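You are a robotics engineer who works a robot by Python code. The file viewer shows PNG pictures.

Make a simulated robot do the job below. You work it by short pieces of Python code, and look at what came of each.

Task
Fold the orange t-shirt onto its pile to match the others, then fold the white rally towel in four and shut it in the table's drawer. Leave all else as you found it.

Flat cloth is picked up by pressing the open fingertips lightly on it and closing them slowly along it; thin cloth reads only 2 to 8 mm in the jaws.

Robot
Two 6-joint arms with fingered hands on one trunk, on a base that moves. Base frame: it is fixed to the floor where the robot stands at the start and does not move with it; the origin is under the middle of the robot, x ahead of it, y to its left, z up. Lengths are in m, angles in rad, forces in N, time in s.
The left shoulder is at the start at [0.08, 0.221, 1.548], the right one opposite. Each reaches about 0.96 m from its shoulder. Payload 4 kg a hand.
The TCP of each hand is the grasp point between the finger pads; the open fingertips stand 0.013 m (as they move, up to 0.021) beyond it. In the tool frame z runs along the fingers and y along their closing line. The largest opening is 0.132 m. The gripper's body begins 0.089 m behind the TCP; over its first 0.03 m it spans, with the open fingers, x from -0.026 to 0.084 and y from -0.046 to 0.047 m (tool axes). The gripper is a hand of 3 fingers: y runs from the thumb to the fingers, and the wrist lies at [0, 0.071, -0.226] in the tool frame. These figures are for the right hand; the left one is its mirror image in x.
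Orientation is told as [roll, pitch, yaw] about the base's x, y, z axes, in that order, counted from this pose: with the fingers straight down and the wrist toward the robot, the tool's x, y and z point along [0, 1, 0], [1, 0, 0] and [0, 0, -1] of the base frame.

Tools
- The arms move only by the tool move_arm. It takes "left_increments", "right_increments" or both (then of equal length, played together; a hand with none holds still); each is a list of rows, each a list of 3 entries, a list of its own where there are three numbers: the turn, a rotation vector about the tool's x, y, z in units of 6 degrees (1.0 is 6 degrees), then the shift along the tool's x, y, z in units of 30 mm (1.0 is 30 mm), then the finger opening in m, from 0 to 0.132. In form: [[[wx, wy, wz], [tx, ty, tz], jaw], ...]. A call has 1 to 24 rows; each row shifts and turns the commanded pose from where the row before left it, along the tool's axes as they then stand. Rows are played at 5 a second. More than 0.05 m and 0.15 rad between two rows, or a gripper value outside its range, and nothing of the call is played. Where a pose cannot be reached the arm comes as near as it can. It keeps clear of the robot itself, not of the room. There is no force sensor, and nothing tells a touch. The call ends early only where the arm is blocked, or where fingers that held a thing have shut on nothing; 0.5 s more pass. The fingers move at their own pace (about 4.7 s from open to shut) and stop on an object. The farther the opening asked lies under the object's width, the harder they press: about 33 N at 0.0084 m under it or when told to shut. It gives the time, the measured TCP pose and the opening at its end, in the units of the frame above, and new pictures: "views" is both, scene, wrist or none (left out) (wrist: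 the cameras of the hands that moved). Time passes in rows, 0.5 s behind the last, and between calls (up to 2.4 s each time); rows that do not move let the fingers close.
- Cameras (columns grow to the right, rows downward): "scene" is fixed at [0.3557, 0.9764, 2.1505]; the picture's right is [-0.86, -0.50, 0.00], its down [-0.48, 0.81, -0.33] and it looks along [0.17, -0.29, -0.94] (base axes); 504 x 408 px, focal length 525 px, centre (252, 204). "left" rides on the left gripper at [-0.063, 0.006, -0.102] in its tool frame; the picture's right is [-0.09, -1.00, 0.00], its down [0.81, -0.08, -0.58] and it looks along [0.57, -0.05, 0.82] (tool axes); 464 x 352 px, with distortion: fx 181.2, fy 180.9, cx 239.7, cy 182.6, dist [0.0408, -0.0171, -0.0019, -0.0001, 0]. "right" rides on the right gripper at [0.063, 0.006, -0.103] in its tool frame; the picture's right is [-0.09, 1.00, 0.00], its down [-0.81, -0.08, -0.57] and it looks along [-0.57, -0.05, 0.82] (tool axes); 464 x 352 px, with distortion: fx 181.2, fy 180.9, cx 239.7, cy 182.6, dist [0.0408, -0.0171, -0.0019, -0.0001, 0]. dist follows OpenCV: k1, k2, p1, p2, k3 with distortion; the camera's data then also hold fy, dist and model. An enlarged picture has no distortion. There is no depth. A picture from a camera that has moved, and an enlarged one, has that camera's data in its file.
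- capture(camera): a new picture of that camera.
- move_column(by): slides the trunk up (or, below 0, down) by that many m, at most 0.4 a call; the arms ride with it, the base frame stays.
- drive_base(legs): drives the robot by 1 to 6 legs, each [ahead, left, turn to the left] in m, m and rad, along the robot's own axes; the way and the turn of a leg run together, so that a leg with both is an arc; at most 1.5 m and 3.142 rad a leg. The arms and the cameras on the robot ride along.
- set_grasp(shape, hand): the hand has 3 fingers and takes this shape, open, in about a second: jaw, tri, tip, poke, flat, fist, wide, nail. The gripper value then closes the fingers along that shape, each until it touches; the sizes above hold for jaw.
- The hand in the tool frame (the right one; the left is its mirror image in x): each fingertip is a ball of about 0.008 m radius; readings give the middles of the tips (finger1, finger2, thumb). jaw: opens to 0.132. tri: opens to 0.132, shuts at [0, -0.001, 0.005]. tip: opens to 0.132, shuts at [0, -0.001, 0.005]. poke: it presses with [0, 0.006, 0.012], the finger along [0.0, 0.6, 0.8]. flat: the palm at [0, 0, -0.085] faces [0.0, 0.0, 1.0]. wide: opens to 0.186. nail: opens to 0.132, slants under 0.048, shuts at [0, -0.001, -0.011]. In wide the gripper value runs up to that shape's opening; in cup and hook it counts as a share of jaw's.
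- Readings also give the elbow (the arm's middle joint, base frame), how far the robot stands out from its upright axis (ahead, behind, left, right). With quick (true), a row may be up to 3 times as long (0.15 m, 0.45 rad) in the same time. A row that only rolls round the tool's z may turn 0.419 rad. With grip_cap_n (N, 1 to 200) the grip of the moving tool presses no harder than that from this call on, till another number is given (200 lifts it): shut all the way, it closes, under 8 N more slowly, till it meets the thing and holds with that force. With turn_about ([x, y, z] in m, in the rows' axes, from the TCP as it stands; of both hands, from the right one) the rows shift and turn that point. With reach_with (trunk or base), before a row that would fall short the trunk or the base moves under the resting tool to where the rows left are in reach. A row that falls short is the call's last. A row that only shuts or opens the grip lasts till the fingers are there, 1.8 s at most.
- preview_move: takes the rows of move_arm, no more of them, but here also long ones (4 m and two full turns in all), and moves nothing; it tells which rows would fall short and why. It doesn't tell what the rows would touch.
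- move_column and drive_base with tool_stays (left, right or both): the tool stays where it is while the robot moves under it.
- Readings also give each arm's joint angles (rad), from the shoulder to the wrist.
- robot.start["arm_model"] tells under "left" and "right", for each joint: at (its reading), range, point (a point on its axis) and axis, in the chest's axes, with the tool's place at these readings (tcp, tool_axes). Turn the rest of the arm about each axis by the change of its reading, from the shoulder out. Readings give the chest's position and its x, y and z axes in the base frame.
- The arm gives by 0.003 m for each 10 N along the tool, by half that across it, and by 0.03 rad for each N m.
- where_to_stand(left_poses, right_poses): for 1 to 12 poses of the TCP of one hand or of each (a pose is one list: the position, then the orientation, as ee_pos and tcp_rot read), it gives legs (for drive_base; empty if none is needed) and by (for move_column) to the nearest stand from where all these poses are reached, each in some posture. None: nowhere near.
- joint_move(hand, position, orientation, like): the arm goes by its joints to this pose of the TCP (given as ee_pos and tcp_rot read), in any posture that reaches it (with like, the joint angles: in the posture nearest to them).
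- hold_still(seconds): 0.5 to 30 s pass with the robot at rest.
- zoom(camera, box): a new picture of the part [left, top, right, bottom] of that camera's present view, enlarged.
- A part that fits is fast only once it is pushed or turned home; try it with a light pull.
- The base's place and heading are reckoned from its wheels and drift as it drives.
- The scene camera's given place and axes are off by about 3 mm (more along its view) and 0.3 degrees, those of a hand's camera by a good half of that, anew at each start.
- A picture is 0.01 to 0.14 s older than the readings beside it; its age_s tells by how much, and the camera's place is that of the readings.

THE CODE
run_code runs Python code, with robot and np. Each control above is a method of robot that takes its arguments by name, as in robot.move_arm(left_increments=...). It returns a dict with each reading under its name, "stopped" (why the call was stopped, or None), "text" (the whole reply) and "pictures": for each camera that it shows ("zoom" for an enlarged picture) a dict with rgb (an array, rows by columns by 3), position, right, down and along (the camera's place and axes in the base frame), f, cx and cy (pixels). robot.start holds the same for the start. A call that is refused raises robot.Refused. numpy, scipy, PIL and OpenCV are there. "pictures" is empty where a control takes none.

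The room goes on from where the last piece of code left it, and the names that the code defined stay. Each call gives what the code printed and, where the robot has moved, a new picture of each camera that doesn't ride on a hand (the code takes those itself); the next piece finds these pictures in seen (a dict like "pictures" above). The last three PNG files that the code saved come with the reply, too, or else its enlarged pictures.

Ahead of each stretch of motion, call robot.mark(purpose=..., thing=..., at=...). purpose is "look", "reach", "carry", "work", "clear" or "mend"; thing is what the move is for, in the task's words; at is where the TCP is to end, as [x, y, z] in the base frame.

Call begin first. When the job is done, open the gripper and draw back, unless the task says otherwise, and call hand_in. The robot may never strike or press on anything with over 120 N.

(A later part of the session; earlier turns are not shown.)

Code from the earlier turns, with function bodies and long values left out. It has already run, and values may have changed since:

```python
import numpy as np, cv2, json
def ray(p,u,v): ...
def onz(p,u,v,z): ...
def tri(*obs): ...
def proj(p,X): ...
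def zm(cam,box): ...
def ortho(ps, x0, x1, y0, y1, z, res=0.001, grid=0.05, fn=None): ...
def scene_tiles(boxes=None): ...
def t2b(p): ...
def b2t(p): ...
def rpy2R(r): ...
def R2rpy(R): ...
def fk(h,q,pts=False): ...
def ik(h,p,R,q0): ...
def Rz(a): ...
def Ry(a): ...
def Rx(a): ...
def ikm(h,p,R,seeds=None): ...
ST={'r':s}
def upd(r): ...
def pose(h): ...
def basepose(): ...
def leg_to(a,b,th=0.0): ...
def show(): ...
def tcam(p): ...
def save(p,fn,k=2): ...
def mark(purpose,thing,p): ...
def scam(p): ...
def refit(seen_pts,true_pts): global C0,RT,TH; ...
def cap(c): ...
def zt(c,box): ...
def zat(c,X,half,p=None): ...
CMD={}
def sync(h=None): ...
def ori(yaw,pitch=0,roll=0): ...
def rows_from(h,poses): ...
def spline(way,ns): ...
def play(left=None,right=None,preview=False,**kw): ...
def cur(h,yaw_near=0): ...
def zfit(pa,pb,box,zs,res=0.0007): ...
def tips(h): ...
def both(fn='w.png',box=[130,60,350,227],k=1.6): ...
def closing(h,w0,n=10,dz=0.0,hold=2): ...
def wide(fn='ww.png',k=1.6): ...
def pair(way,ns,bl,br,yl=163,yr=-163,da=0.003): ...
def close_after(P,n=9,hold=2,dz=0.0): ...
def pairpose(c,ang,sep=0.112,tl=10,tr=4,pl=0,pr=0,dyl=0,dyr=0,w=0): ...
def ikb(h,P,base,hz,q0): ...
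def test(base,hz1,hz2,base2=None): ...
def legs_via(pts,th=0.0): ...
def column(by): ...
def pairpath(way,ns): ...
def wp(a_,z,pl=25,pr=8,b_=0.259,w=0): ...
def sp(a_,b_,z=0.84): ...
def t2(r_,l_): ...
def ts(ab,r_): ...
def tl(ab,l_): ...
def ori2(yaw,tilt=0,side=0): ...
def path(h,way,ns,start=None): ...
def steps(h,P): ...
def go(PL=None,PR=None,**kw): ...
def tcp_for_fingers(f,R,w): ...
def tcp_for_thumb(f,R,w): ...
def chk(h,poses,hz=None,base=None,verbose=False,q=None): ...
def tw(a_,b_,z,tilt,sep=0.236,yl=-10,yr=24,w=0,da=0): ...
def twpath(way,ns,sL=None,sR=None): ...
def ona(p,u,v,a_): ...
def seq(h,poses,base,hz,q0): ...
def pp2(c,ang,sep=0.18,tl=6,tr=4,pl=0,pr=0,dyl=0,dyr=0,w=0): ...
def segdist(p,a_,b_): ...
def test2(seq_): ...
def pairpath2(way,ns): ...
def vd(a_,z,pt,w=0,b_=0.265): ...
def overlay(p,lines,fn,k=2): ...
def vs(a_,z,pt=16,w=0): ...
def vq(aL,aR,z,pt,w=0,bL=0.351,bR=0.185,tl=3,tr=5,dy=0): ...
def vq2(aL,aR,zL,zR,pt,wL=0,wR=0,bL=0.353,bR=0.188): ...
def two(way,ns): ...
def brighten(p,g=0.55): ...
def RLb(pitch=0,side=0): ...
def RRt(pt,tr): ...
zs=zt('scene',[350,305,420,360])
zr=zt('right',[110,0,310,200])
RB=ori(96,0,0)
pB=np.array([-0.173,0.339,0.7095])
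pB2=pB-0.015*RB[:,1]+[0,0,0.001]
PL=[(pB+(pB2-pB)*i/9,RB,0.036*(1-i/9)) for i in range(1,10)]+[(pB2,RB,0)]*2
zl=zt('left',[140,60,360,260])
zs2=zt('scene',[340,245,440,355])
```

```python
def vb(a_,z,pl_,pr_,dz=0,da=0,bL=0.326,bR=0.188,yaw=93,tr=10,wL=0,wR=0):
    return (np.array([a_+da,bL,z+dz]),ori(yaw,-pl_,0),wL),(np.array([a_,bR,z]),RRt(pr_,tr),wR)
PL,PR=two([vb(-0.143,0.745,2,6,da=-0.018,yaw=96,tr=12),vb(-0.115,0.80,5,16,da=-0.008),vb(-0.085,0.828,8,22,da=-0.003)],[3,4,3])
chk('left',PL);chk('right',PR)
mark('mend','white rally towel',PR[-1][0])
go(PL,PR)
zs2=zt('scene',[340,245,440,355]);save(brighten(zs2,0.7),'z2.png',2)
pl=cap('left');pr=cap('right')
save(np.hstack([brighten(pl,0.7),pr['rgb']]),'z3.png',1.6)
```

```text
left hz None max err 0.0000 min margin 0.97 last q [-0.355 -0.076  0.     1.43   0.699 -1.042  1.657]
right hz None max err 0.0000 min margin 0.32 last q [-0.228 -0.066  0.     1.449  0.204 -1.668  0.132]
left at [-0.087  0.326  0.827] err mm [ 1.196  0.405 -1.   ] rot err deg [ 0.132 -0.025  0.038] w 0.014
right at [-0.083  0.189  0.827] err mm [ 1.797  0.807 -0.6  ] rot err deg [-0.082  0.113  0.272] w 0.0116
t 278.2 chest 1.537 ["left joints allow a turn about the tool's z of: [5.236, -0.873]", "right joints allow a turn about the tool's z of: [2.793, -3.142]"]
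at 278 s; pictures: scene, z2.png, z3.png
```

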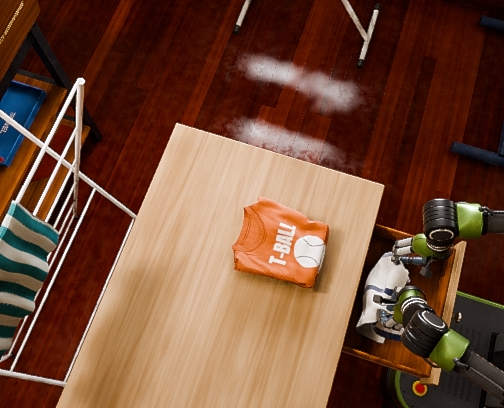

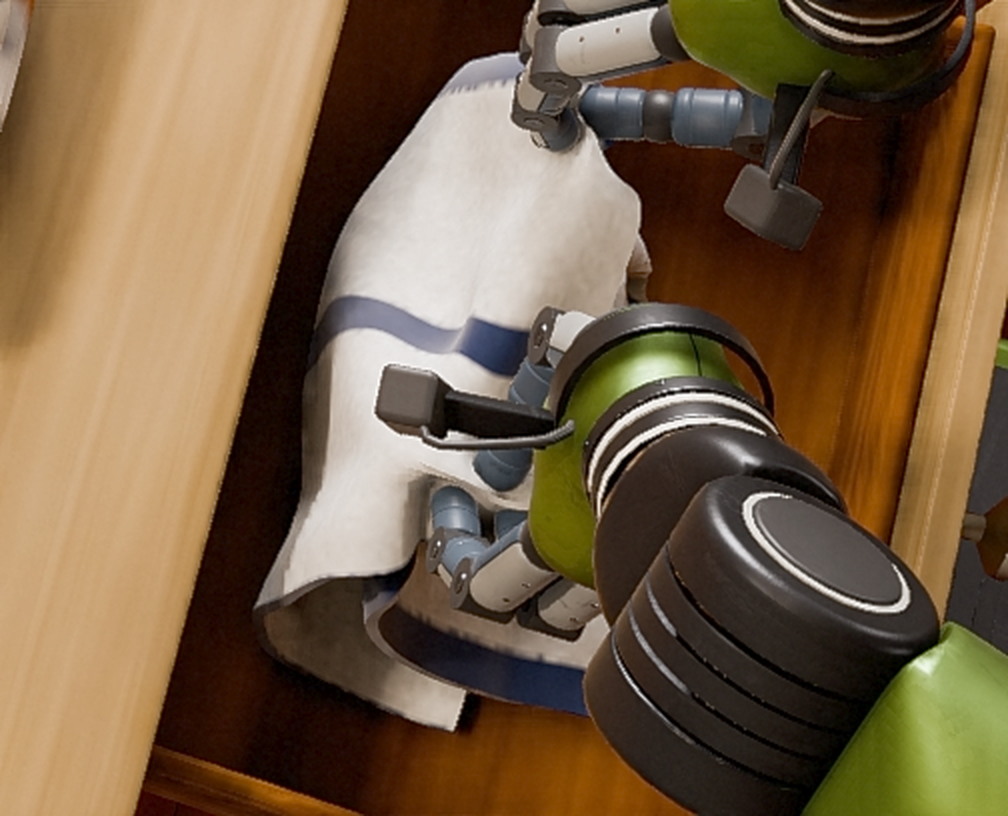

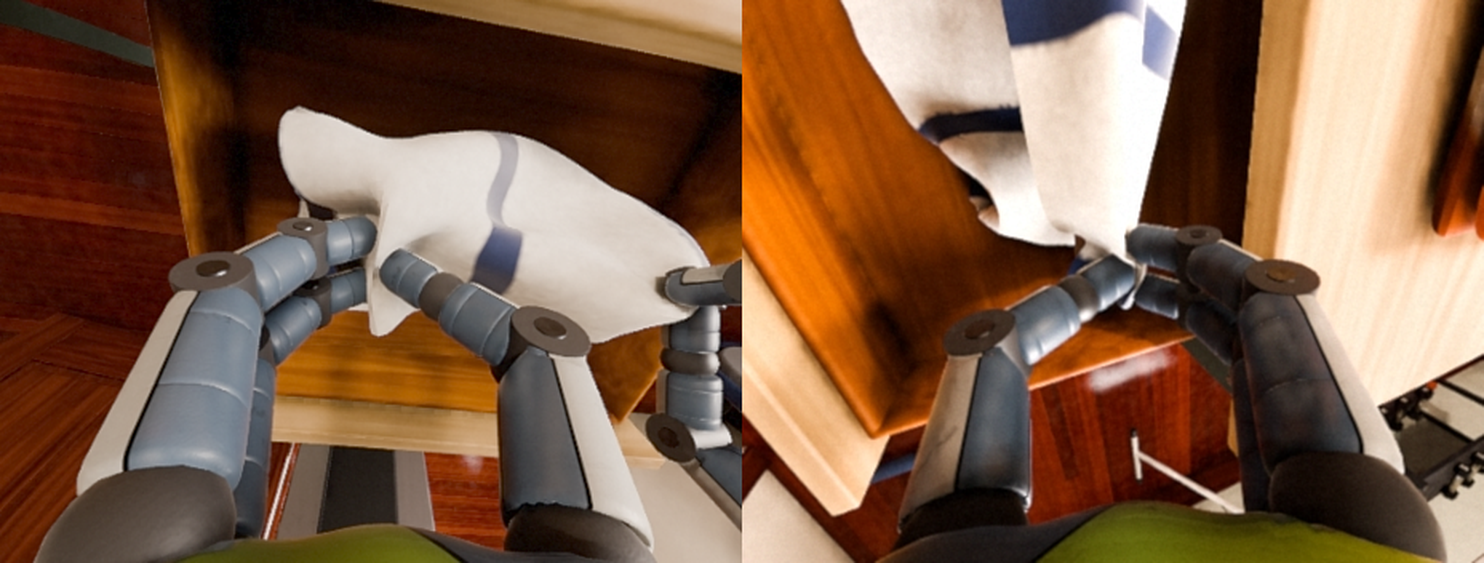

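```python
PL,PR=two([vb(-0.11,0.905,12,30),vb(-0.15,0.975,15,36),vb(-0.175,0.978,14,36)],[4,5,3])
chk('left',PL);chk('right',PR)
mark('mend','white rally towel',PR[-1][0])
go(PL,PR)
zs2=zt('scene',[350,230,470,360]);save(brighten(zs2,0.7),'z2.png',2)
pl=cap('left');pr=cap('right')
save(np.hstack([brighten(pl,0.7),pr['rgb']]),'z3.png',1.6)
```

```text
left hz None max err 0.0000 min margin 0.43 last q [-0.516 -0.395  0.     2.131  0.512 -1.186  1.987]
right hz None max err 0.0000 min margin 0.23 last q [-0.396 -0.484  0.     2.199  0.155 -1.733  0.317]
left at [-0.174  0.326  0.977] err mm [ 1.099 -0.165 -0.8  ] rot err deg [-0.179 -0.238  0.273] w 0.014
right at [-0.174  0.188  0.978] err mm [ 0.96   0.491 -0.4  ] rot err deg [0.253 0.019 0.374] w 0.0112
t 281.3 chest 1.537 ["left joints allow a turn about the tool's z of: [1.222, -0.698]", "right joints allow a turn about the tool's z of: [2.443, -3.491]"]
at 282 s; pictures: scene, z2.png, z3.png
```

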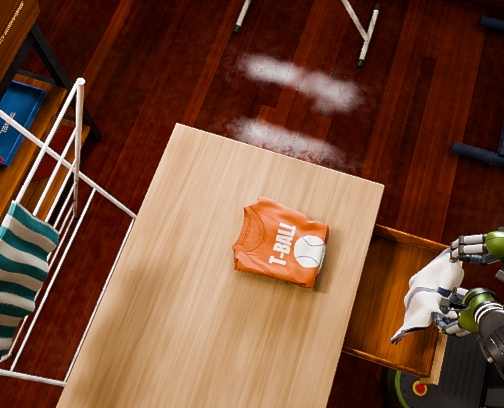

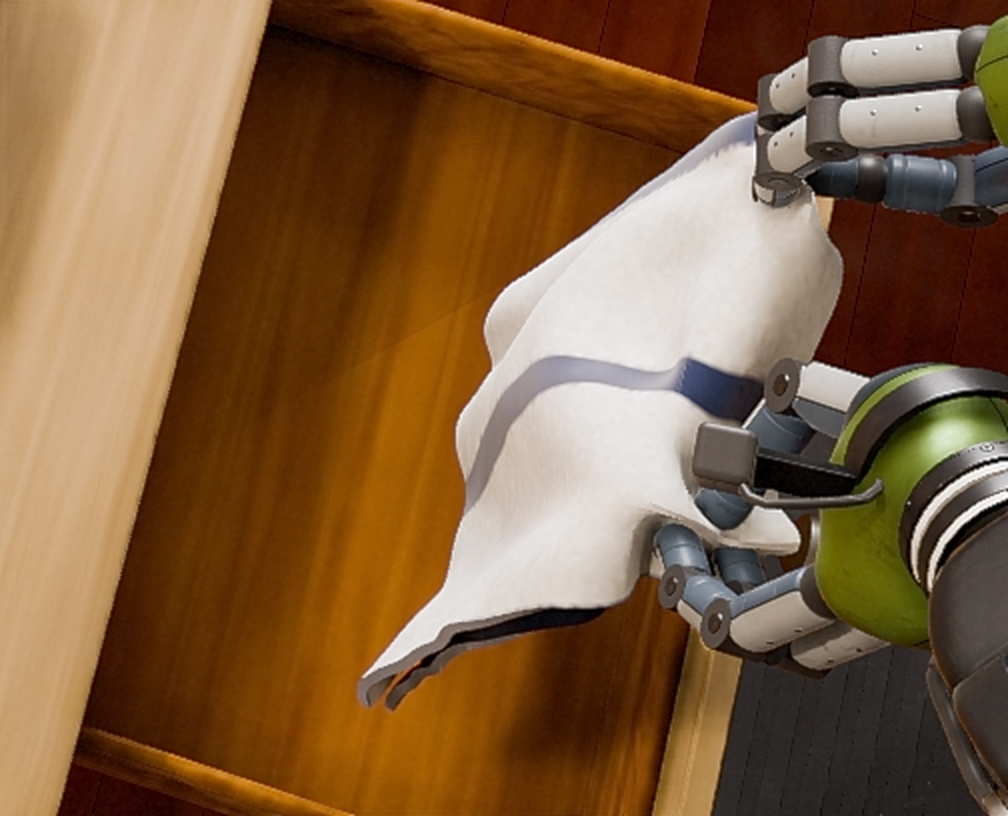

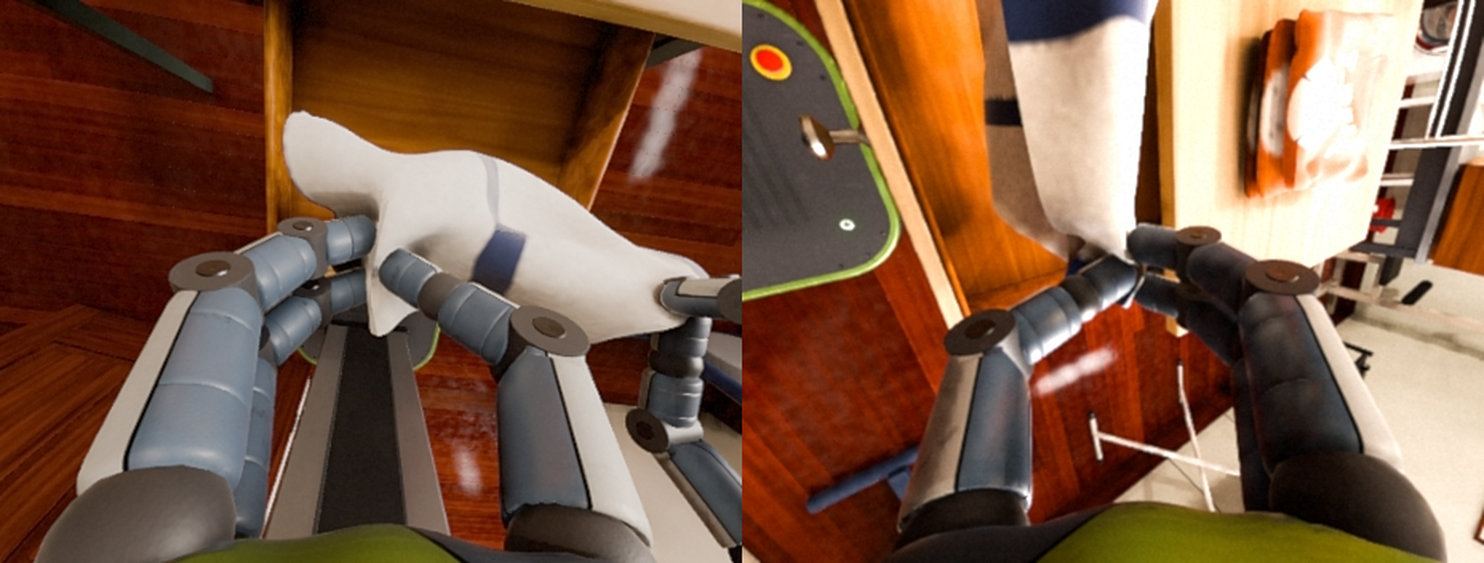

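```python
zr=zt('right',[110,0,290,200]);save(brighten(zr,0.7),'z1.png',2.2)
zl=zt('left',[150,40,440,230]);save(brighten(zl,0.7),'z3.png',2.2)
for z in (0.70,0.72,0.74,0.76):
    print(z,'scene',[onz(zs2,u/2,v/2,z) for u,v in [(366,706),(392,710),(456,432),(485,325)]],'R',[onz(pr,u/1.6-464,v/1.6,z) for u,v in [(985,30),(985,110),(998,215),(1050,248)]])
```

```text
0.7 scene [array([-0.13 ,  0.383,  0.7  ]), array([-0.141,  0.381,  0.7  ]), array([-0.141,  0.257,  0.7  ]), array([-0.142,  0.206,  0.7  ])] R [array([-0.127,  0.354,  0.7  ]), array([-0.146,  0.288,  0.7  ]), array([-0.161,  0.185,  0.7  ]), array([-0.109,  0.133,  0.7  ])]
0.72 scene [array([-0.126,  0.386,  0.72 ]), array([-0.137,  0.384,  0.72 ]), array([-0.136,  0.261,  0.72 ]), array([-0.138,  0.212,  0.72 ])] R [array([-0.133,  0.347,  0.72 ]), array([-0.151,  0.285,  0.72 ]), array([-0.165,  0.187,  0.72 ]), array([-0.116,  0.138,  0.72 ])]
0.74 scene [array([-0.122,  0.389,  0.74 ]), array([-0.132,  0.387,  0.74 ]), array([-0.132,  0.266,  0.74 ]), array([-0.134,  0.217,  0.74 ])] R [array([-0.139,  0.341,  0.74 ]), array([-0.156,  0.282,  0.74 ]), array([-0.169,  0.19 ,  0.74 ]), array([-0.122,  0.144,  0.74 ])]
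0.76 scene [array([-0.118,  0.392,  0.76 ]), array([-0.128,  0.39 ,  0.76 ]), array([-0.128,  0.271,  0.76 ]), array([-0.129,  0.223,  0.76 ])] R [array([-0.145,  0.334,  0.76 ]), array([-0.16 ,  0.279,  0.76 ]), array([-0.173,  0.192,  0.76 ]), array([-0.129,  0.149,  0.76 ])]
at 283 s; pictures: z1.png, z3.png
```

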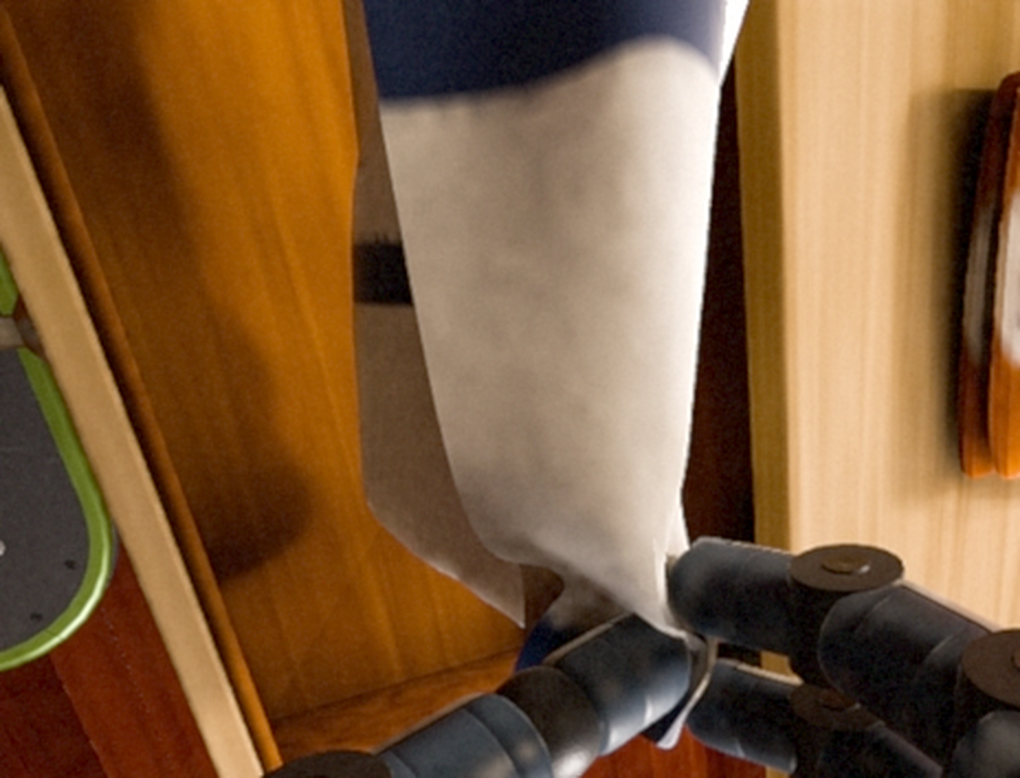

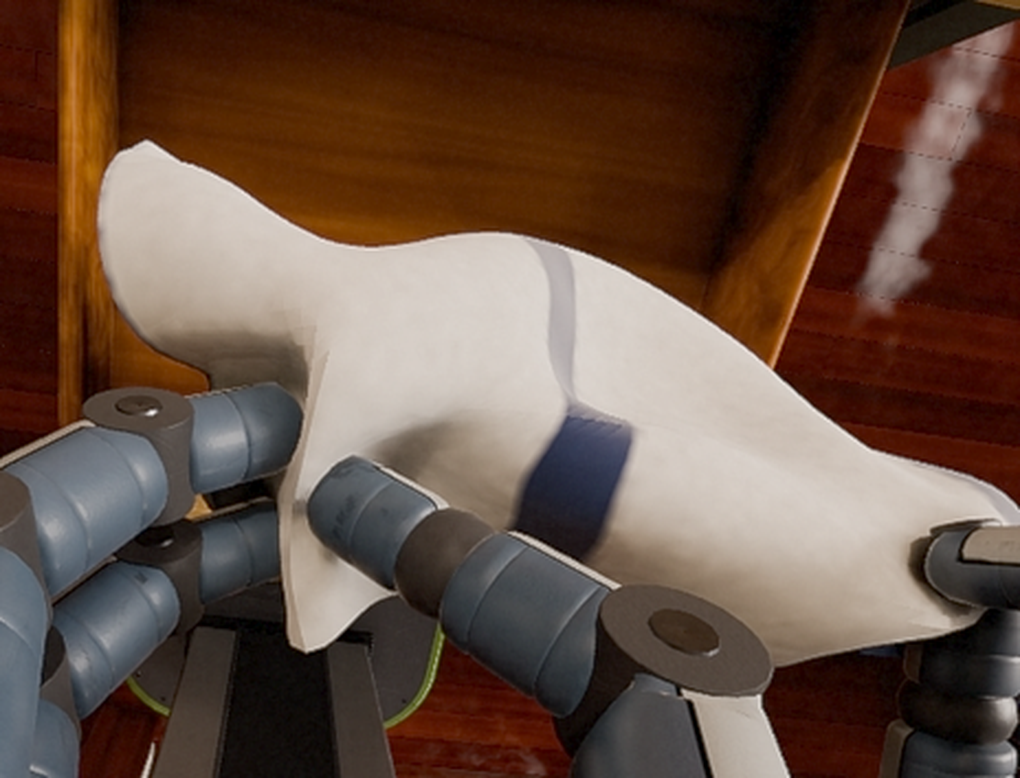

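```python
k=dict(bL=0.33,bR=0.188)
PL,PR=two([vb(-0.215,0.965,11,33,da=-0.02,**k),vb(-0.218,0.932,10,29,da=-0.022,**k),vb(-0.19,0.903,9,26,da=-0.018,**k),vb(-0.14,0.86,7,22,da=-0.012,**k)],[4,3,3,5])
chk('left',PL);chk('right',PR)
mark('work','white rally towel',[-0.075,0.188,0.80])
go(PL,PR)
zs2=zt('scene',[350,230,470,360]);save(brighten(zs2,0.7),'z2.png',2)
pl=cap('left');pr=cap('right')
save(np.hstack([brighten(pl,0.7),pr['rgb']]),'z3.png',1.6)
```

```text
left hz None max err 0.0000 min margin 0.38 last q [-0.414 -0.25   0.     1.69   0.656 -1.087  1.781]
right hz None max err 0.0000 min margin 0.26 last q [-0.272 -0.226  0.     1.698  0.219 -1.746  0.194]
left at [-0.151  0.331  0.859] err mm [ 1.261  0.506 -1.1  ] rot err deg [-0.024 -0.23  -0.082] w 0.0138
right at [-0.139  0.189  0.859] err mm [ 1.294  0.994 -0.9  ] rot err deg [-0.187 -0.117  0.4  ] w 0.0112
t 286.7 chest 1.5371 ["left joints allow a turn about the tool's z of: [1.745, -0.698]", "right joints allow a turn about the tool's z of: [2.618, -3.142]"]
at 287 s; pictures: scene, z2.png, z3.png
```

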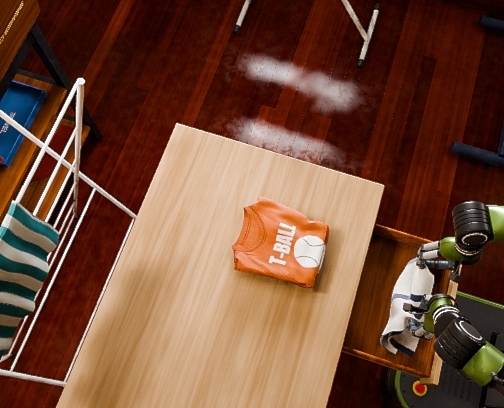

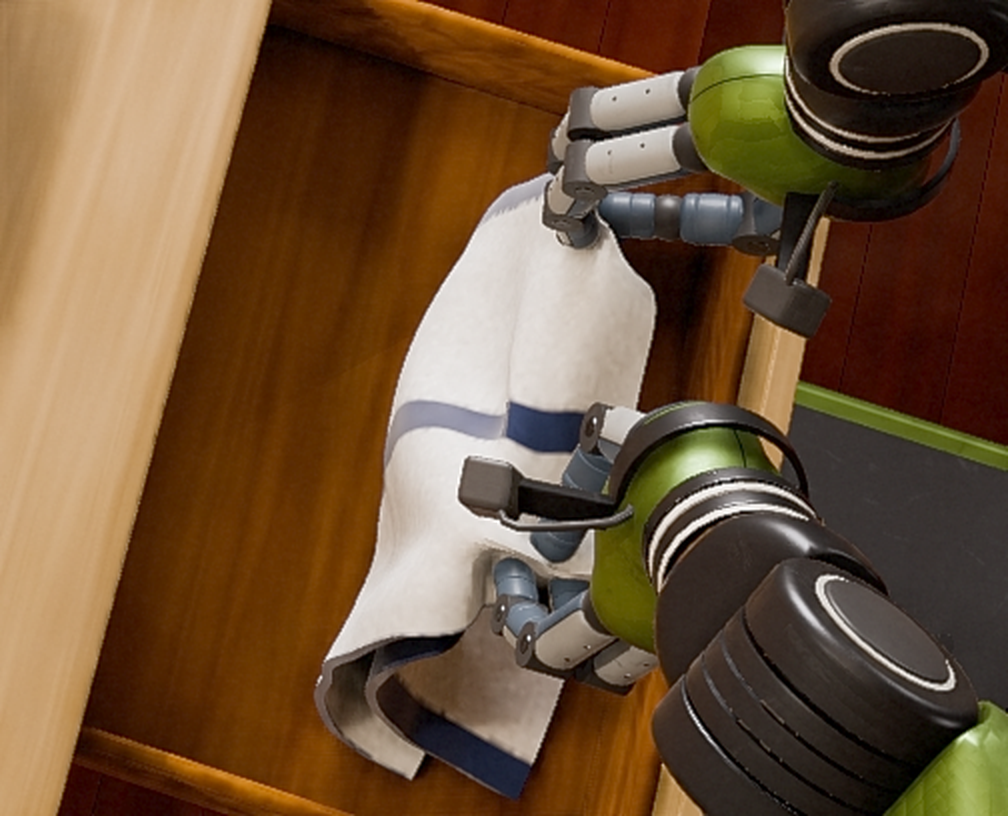

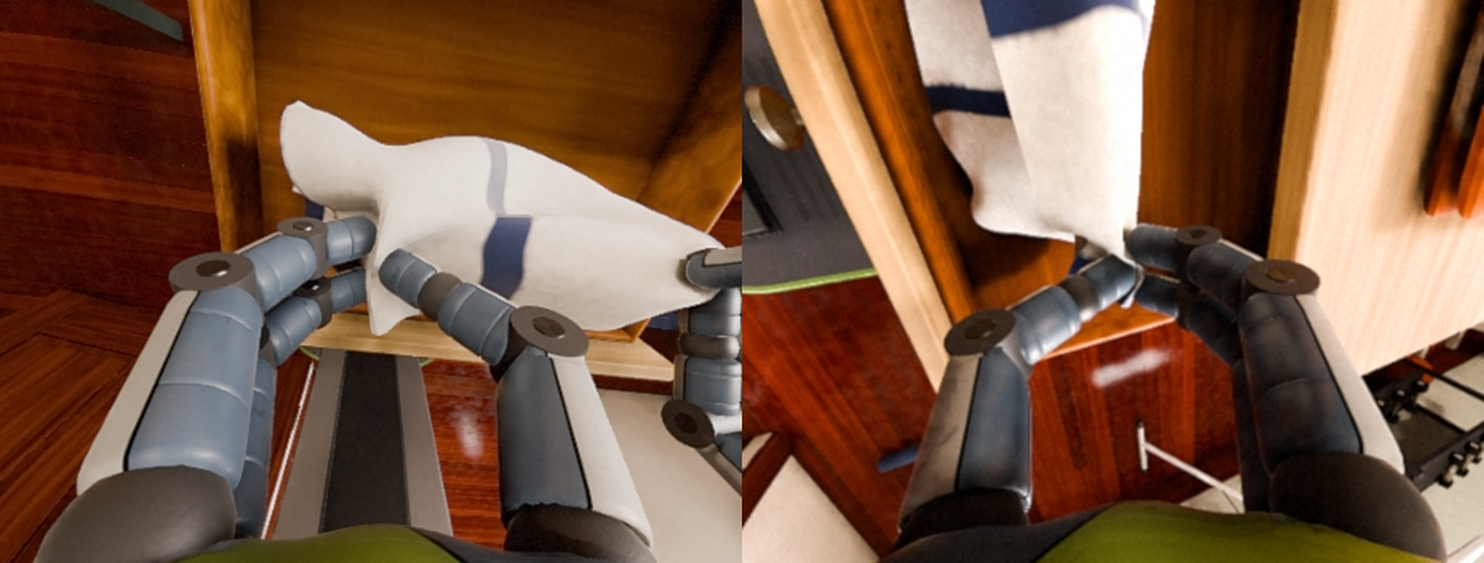

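```python
zr=zt('right',[90,0,270,190]);save(brighten(zr,0.8),'z1.png',2.2)
print('L4',onz(zs2,414/2,779/2,0.698),'L3',onz(zs2,517/2,799/2,0.70),onz(zs2,563/2,685/2,0.70),'bulge',onz(zs2,318/2,700/2,0.73))
print([onz(pr,u/1.6-464,v/1.6,0.705) for u,v in [(907,0),(928,95),(940,140),(975,185),(978,222),(1060,240)]])
```

```text
L4 [-0.157  0.405  0.698] L3 [-0.2  0.4  0.7] [-0.208  0.348  0.7  ] bulge [-0.104  0.391  0.73 ]
[array([-0.205,  0.325,  0.705]), array([-0.21 ,  0.278,  0.705]), array([-0.211,  0.252,  0.705]), array([-0.198,  0.222,  0.705]), array([-0.203,  0.195,  0.705]), array([-0.143,  0.17 ,  0.705])]
at 287 s; pictures: z1.png
```

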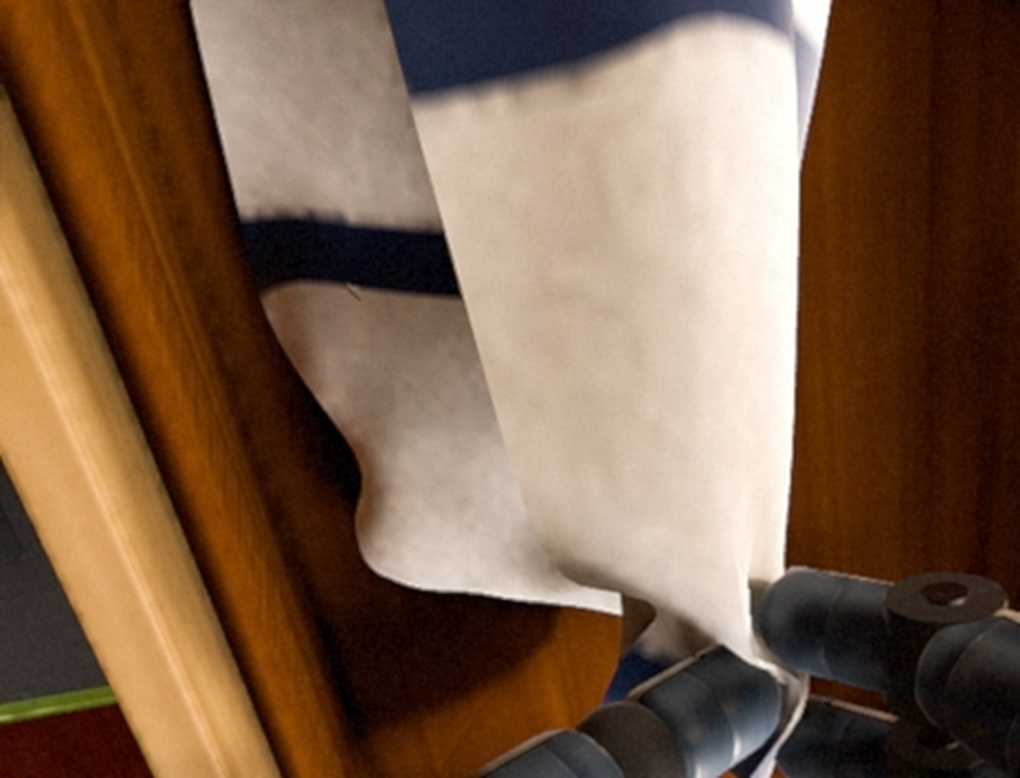

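```python
PL,PR=two([vb(-0.10,0.868,7,23,da=-0.012,**k),vb(-0.055,0.868,8,25,da=-0.012,**k)],[3,4])
chk('left',PL);chk('right',PR)
go(PL,PR)
zs2=zt('scene',[340,240,450,360]);save(brighten(zs2,0.7),'z2.png',2)
pl=cap('left');pr=cap('right')
save(np.hstack([brighten(pl,0.7),pr['rgb']]),'z3.png',1.6)
zr=zt('right',[40,0,270,190]);save(brighten(zr,0.8),'z1.png',2.2)
```

```text
left hz None max err 0.0000 min margin 0.85 last q [-0.323 -0.057  0.     1.53   0.668 -1.155  1.714]
right hz None max err 0.0000 min margin 0.24 last q [-0.217 -0.045  0.     1.543  0.191 -1.732  0.136]
left at [-0.066  0.33   0.867] err mm [ 1.287  0.121 -0.5  ] rot err deg [ 0.292  0.212 -0.077] w 0.0138
right at [-0.054  0.189  0.867] err mm [ 1.486  0.878 -0.5  ] rot err deg [-0.08   0.076  0.153] w 0.0112
t 289.1 chest 1.537 ["left joints allow a turn about the tool's z of: [1.92, -0.873]", "right joints allow a turn about the tool's z of: [2.618, -3.142]"]
at 289 s; pictures: scene, z2.png, z3.png, z1.png
```

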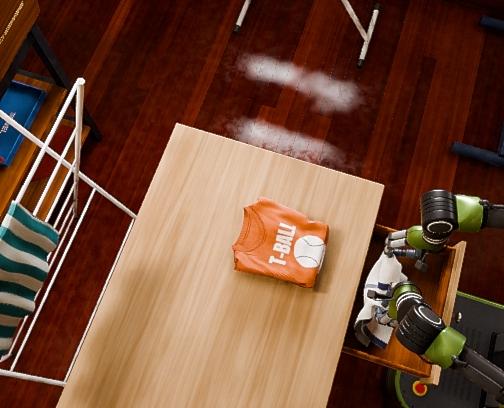

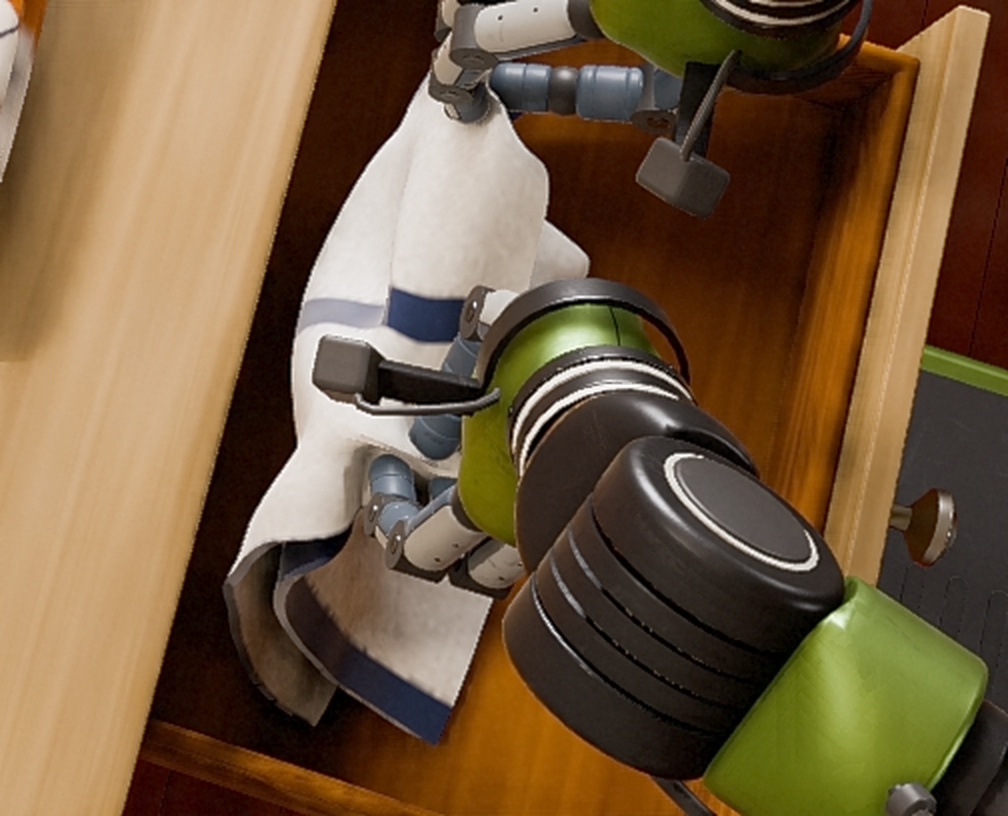

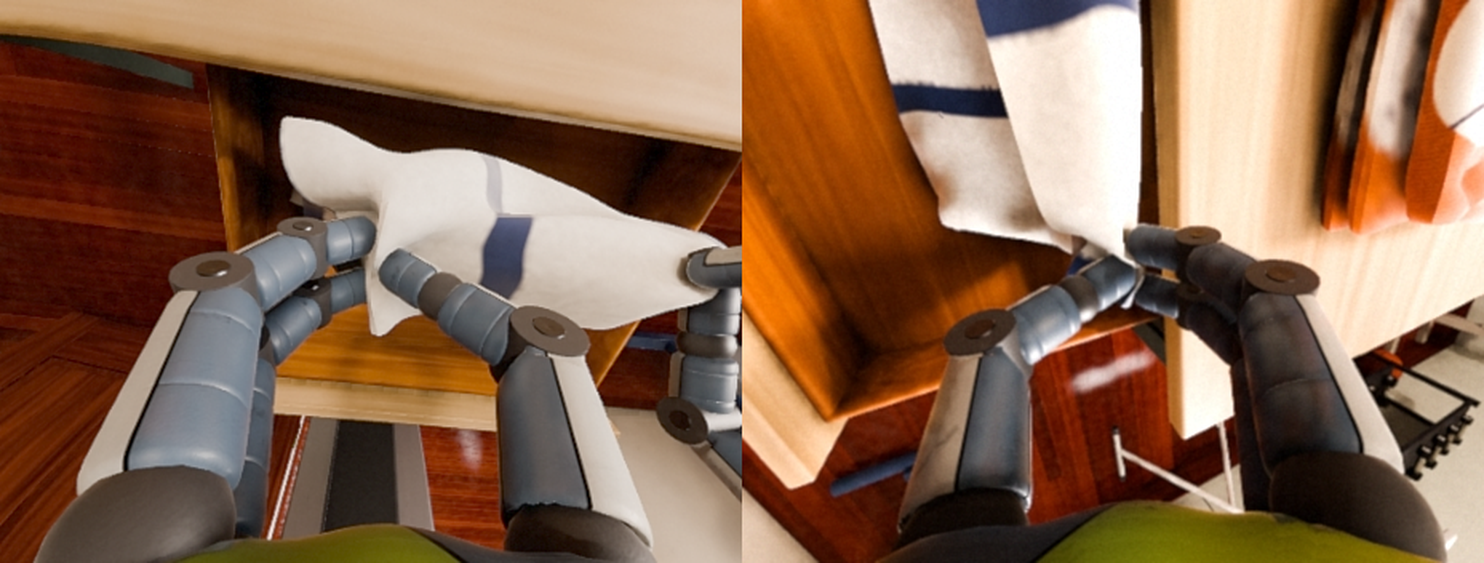

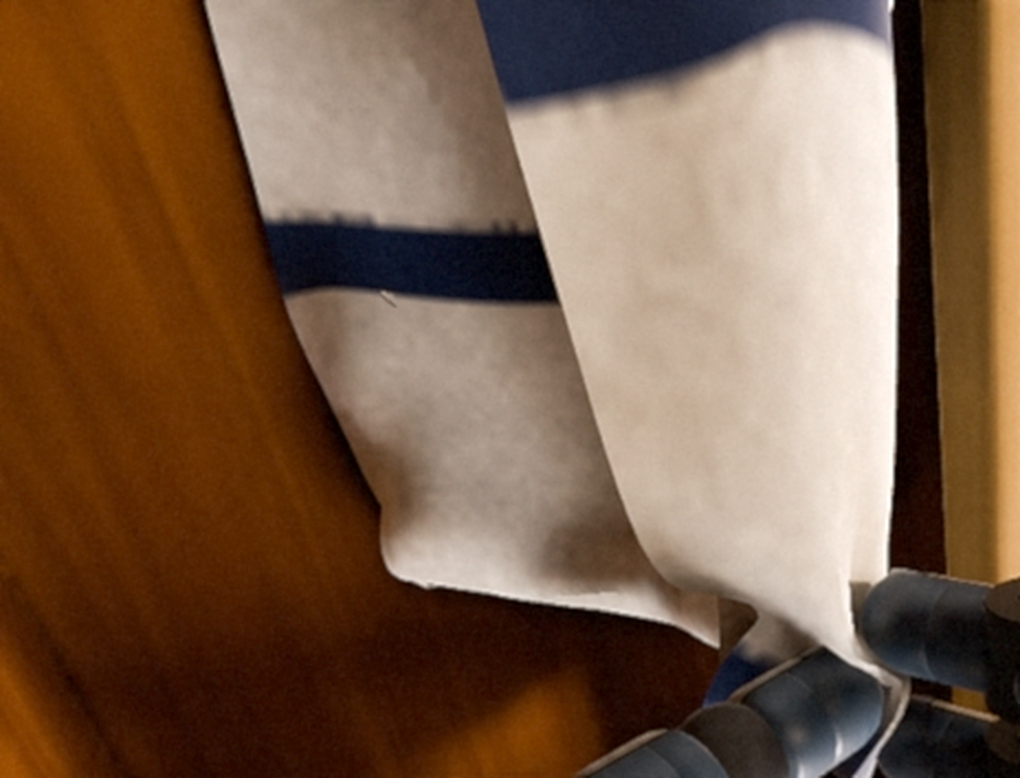

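```python
BT=(-0.40,0.53,0);db=0.53-0.259
kT=dict(bL=0.33+db,bR=0.188+db)
s0=vb(-0.11,1.10,24,50,da=-0.012,**k)
PL,PR=two([vb(-0.095,0.95,13,33,da=-0.012,**k),s0],[4,6])
qL=chk('left',PL);qR=chk('right',PR)
dA=0.113;dB=0.237
sT=[(s0[0][0]+[dA,dB,0],s0[0][1],0),(s0[1][0]+[dA,dB,0],s0[1][1],0)]
wayT=[vb(0.20,1.105,30,52,da=-0.012,**kT),vb(0.32,1.075,34,50,da=-0.012,**kT),vb(0.30,1.03,30,45,da=-0.012,**kT),vb(0.22,0.96,20,36,da=-0.012,**kT),vb(0.13,0.88,8,22,da=-0.015,**kT),vb(0.08,0.843,2,14,da=-0.018,**kT)]
L_=path('left',[w[0] for w in wayT],[6,5,3,5,5,4],start=sT[0]);R_=path('right',[w[1] for w in wayT],[6,5,3,5,5,4],start=sT[1])
qL=chk('left',L_,base=BT,q=qL);qR=chk('right',R_,base=BT,q=qR)
for hz in (1.537,1.58):
  for a_ in (0.15,0.18):
    l,r_=pp2([a_,0.53,0.836],-90,0.171,8,4,3,3)
    chk('left',[l],base=BT,q=np.array([-0.4,0.1,0,1.2,0.2,-1.6,0.3]),hz=hz);chk('right',[r_],base=BT,q=qR,hz=hz)
```

```text
left hz None max err 0.0000 min margin 0.19 last q [-0.47  -0.285  0.     2.377  0.442 -1.397  2.017]
right hz None max err 0.0000 min margin 0.14 last q [-0.372 -0.387  0.     2.428  0.065 -1.838  0.276]
left hz None max err 0.0000 min margin 0.25 last q [-0.208  0.027  0.     1.369  0.709 -1.246  1.638]
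right hz None max err 0.0000 min margin 0.13 last q [-0.263  0.168  0.     1.22   0.252 -1.799  0.188]
left hz 1.537 max err 0.0000 min margin 0.32 last q [-0.193  0.678  0.     0.353  0.224 -1.657  0.086]
right hz 1.537 max err 0.0000 min margin 0.24 last q [-0.224  0.719  0.     0.277  0.187 -1.624  0.147]
left hz 1.537 max err 0.0142 min margin 0.18 last q [-0.184  0.764  0.     0.211  0.217 -1.554  0.066]
right hz 1.537 max err 0.0152 min margin 0.18 last q [-0.214  0.768  0.     0.212  0.18  -1.555  0.133]
left hz 1.58 max err 0.0193 min margin 0.18 last q [-0.196  0.691  0.     0.212  0.224 -1.464  0.059]
right hz 1.58 max err 0.0202 min margin 0.18 last q [-0.226  0.695  0.     0.212  0.188 -1.466  0.129]
left hz 1.58 max err 0.0347 min margin 0.18 last q [-0.188  0.709  0.     0.211  0.218 -1.431  0.056]
right hz 1.58 max err 0.0355 min margin 0.18 last q [-0.216  0.713  0.     0.212  0.181 -1.433  0.122]
at 289 s; pictures: none, as the robot has not moved
```

```python
BT=(-0.385,0.53,0)
mark('mend','white rally towel',[0.32,0.459,1.075])
go(PL,PR)
r=upd(robot.drive_base(legs=[leg_to(*BT)]));show();print(r['text'].split('\n')[-1])
sync();CMD['left'][2]=CMD['right'][2]=0
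sz=zt('scene',[260,250,460,408]);save(brighten(sz,0.8),'s.png',2)
pl=cap('left');pr=cap('right')
save(np.hstack([brighten(pl,0.7),pr['rgb']]),'z3.png',1.6)
```

```text
left at [-0.121  0.33   1.099] err mm [ 0.724 -0.396 -0.8  ] rot err deg [-0.096 -0.041  0.04 ] w 0.0136
right at [-0.109  0.189  1.099] err mm [ 0.931  1.283 -0.5  ] rot err deg [-0.204  0.095  0.176] w 0.0108
t 291.7 chest 1.537 ["left joints allow a turn about the tool's z of: [0.698, -0.698]", "right joints allow a turn about the tool's z of: [5.585, -5.934]"]
left [0.008 0.564 1.099] [-23.892   1.318  92.723] w 0.0136 q [-0.478 -0.291  0.     2.381  0.436 -1.391  2.023]
right [0.02  0.423 1.099] [  9.683 -49.79    0.419] w 0.0108 q [-0.375 -0.389  0.     2.431  0.065 -1.84   0.274]
base [-0.384  0.524  0.005] chest z 1.537 t 294.2 stopped None
chest axes: [[0.9731, 0.2303, -0.0015], [-0.2303, 0.9731, -0.0012], [0.0012, 0.0015, 1.0]]
at 295 s; pictures: scene, s.png, z3.png
```

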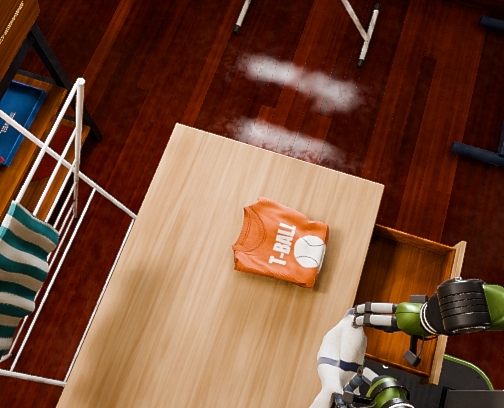

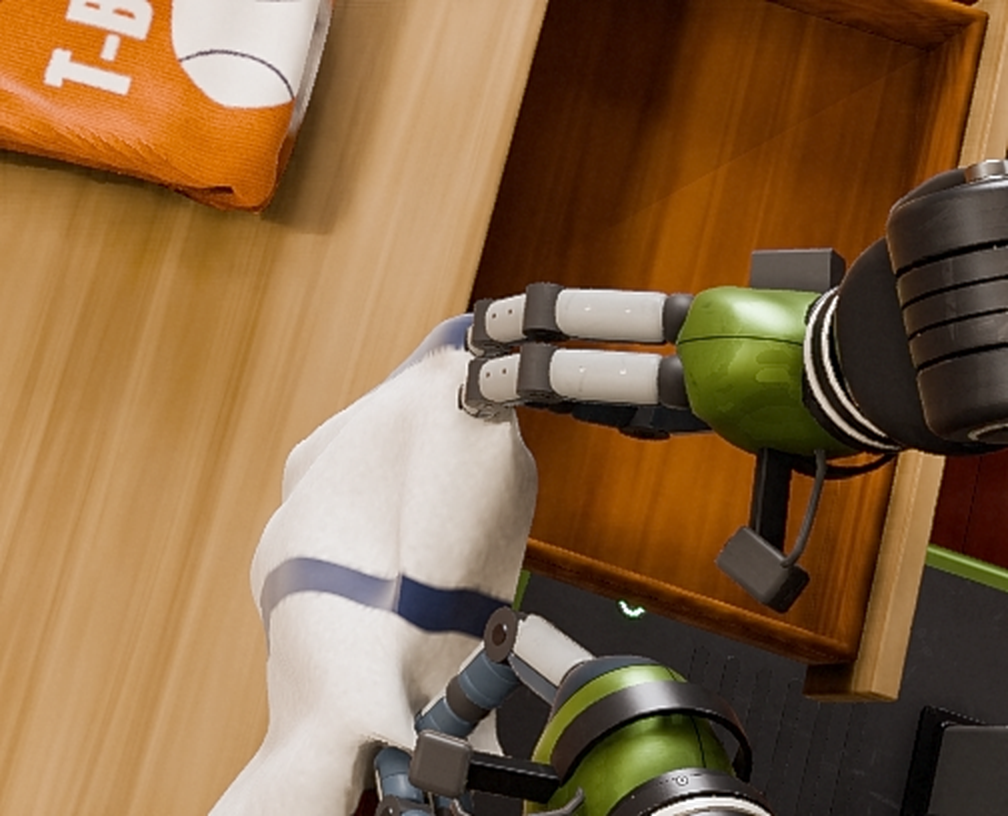

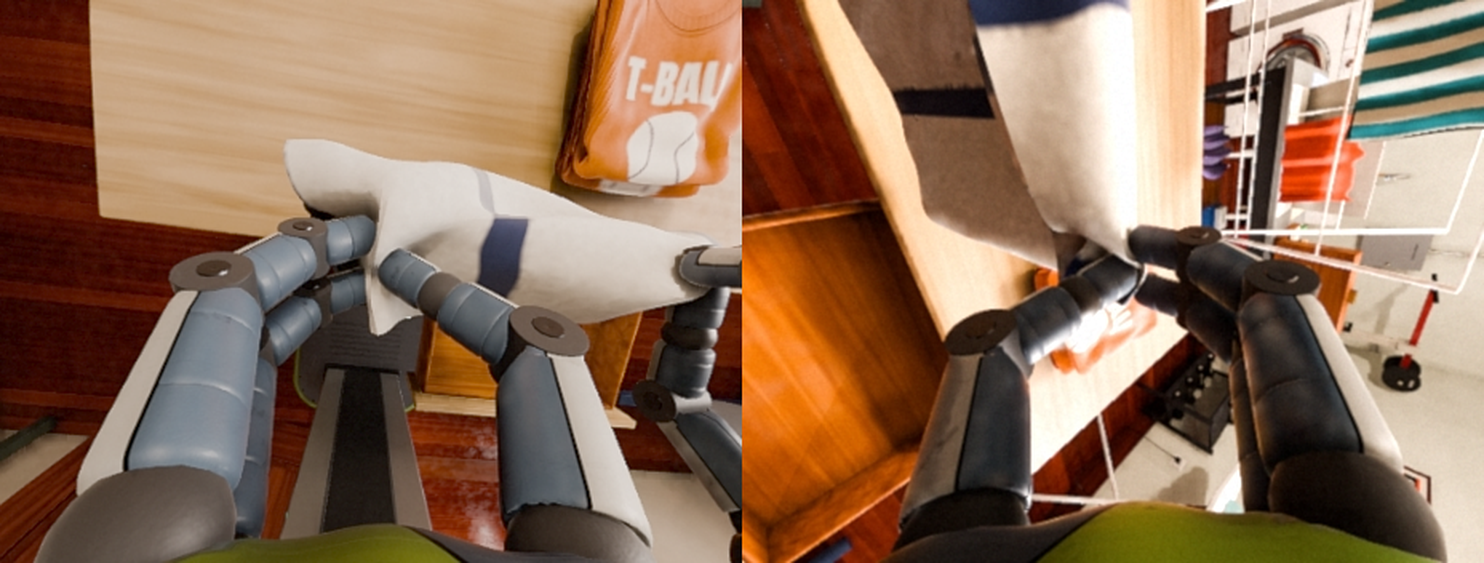

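```python
wayT=[vb(0.17,1.105,30,52,da=-0.012,**kT),vb(0.325,1.085,35,51,da=-0.012,**kT),vb(0.305,1.035,31,46,da=-0.012,**kT),vb(0.215,0.96,20,36,da=-0.012,**kT)]
PL,PR=two(wayT,[5,6,3,6])
chk('left',PL);chk('right',PR)
mark('mend','white rally towel',[0.072,0.459,0.845])
go(PL,PR)
sz=zt('scene',[170,260,353,408]);save(brighten(sz,0.8),'s.png',2)
pl=cap('left');pr=cap('right')
save(np.hstack([brighten(pl,0.7),pr['rgb']]),'z3.png',1.6)
```

```text
left hz None max err 0.0000 min margin 0.24 last q [-0.174  0.151  0.     1.523  0.663 -1.244  1.587]
right hz None max err 0.0000 min margin 0.13 last q [-0.248  0.222  0.     1.46   0.151 -1.724  0.165]
left at [0.202 0.6   0.96 ] err mm [-1.212 -1.2    0.3  ] rot err deg [0.104 0.098 0.073] w 0.0134
right at [0.214 0.458 0.96 ] err mm [-1.046 -1.462 -0.3  ] rot err deg [0.161 0.018 0.02 ] w 0.0108
t 299.4 chest 1.5371 ["left joints allow a turn about the tool's z of: [1.745, -1.047]", "right joints allow a turn about the tool's z of: [2.618, -3.142]"]
at 300 s; pictures: scene, s.png, z3.png
```

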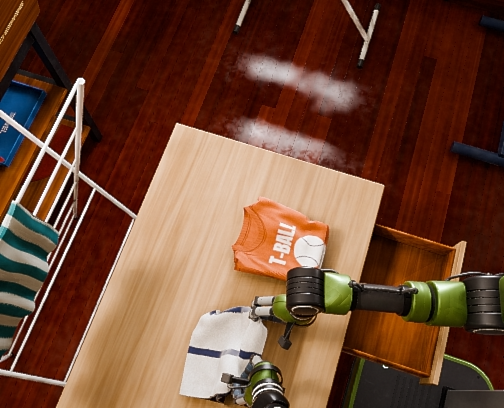

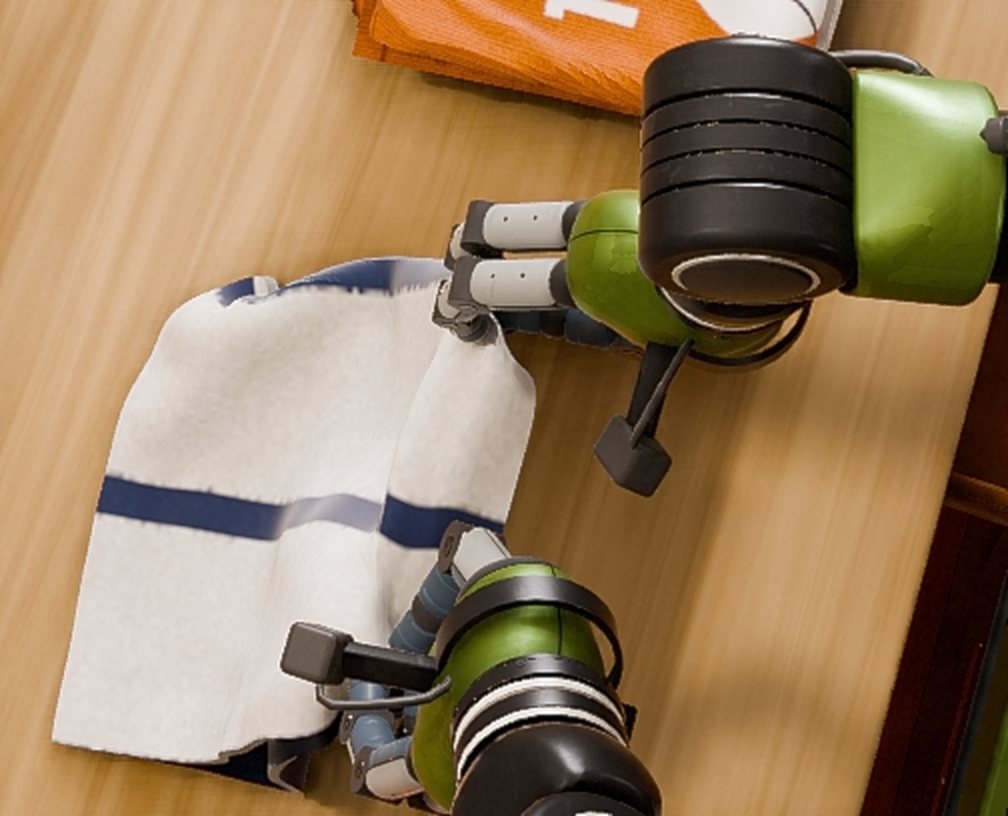

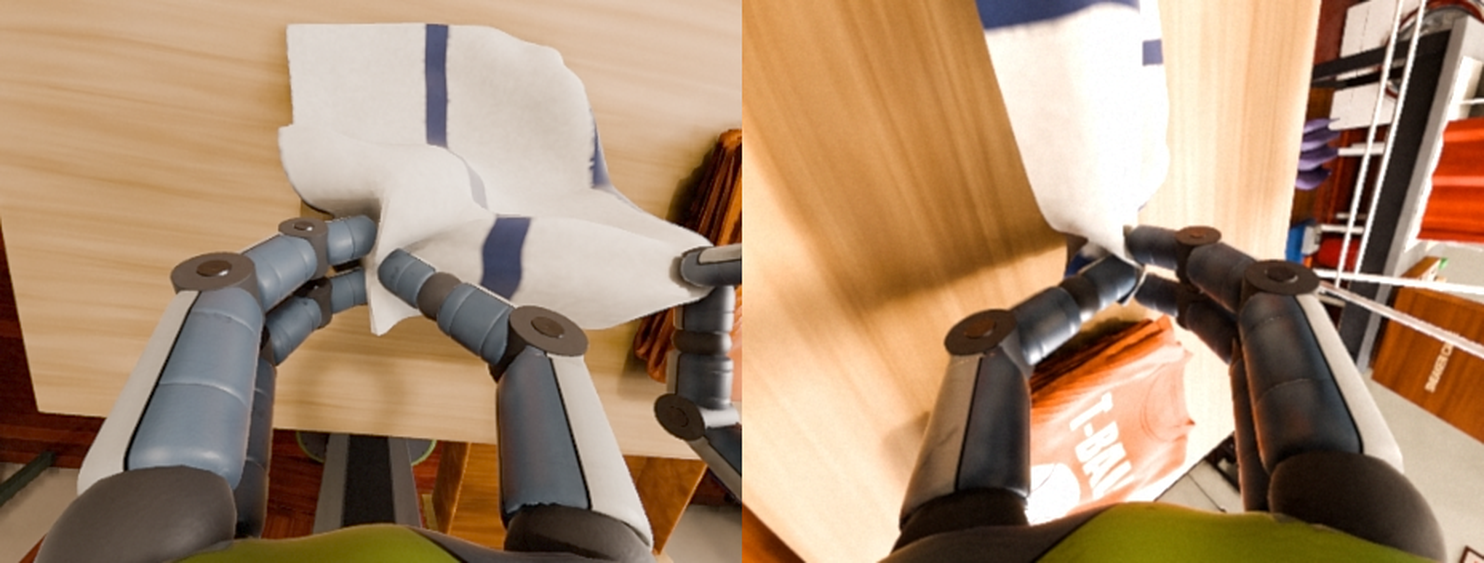

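```python
sz=zt('scene',[185,295,245,345]);save(sz,'s.png',2)
zl=zt('left',[270,0,420,130]);save(zl,'z1.png',2.2)
zs=zt('scene',[175,365,245,408]);save(brighten(zs,0.7),'z2.png',2)
```

```text
at 300 s; pictures: s.png, z1.png, z2.png
```

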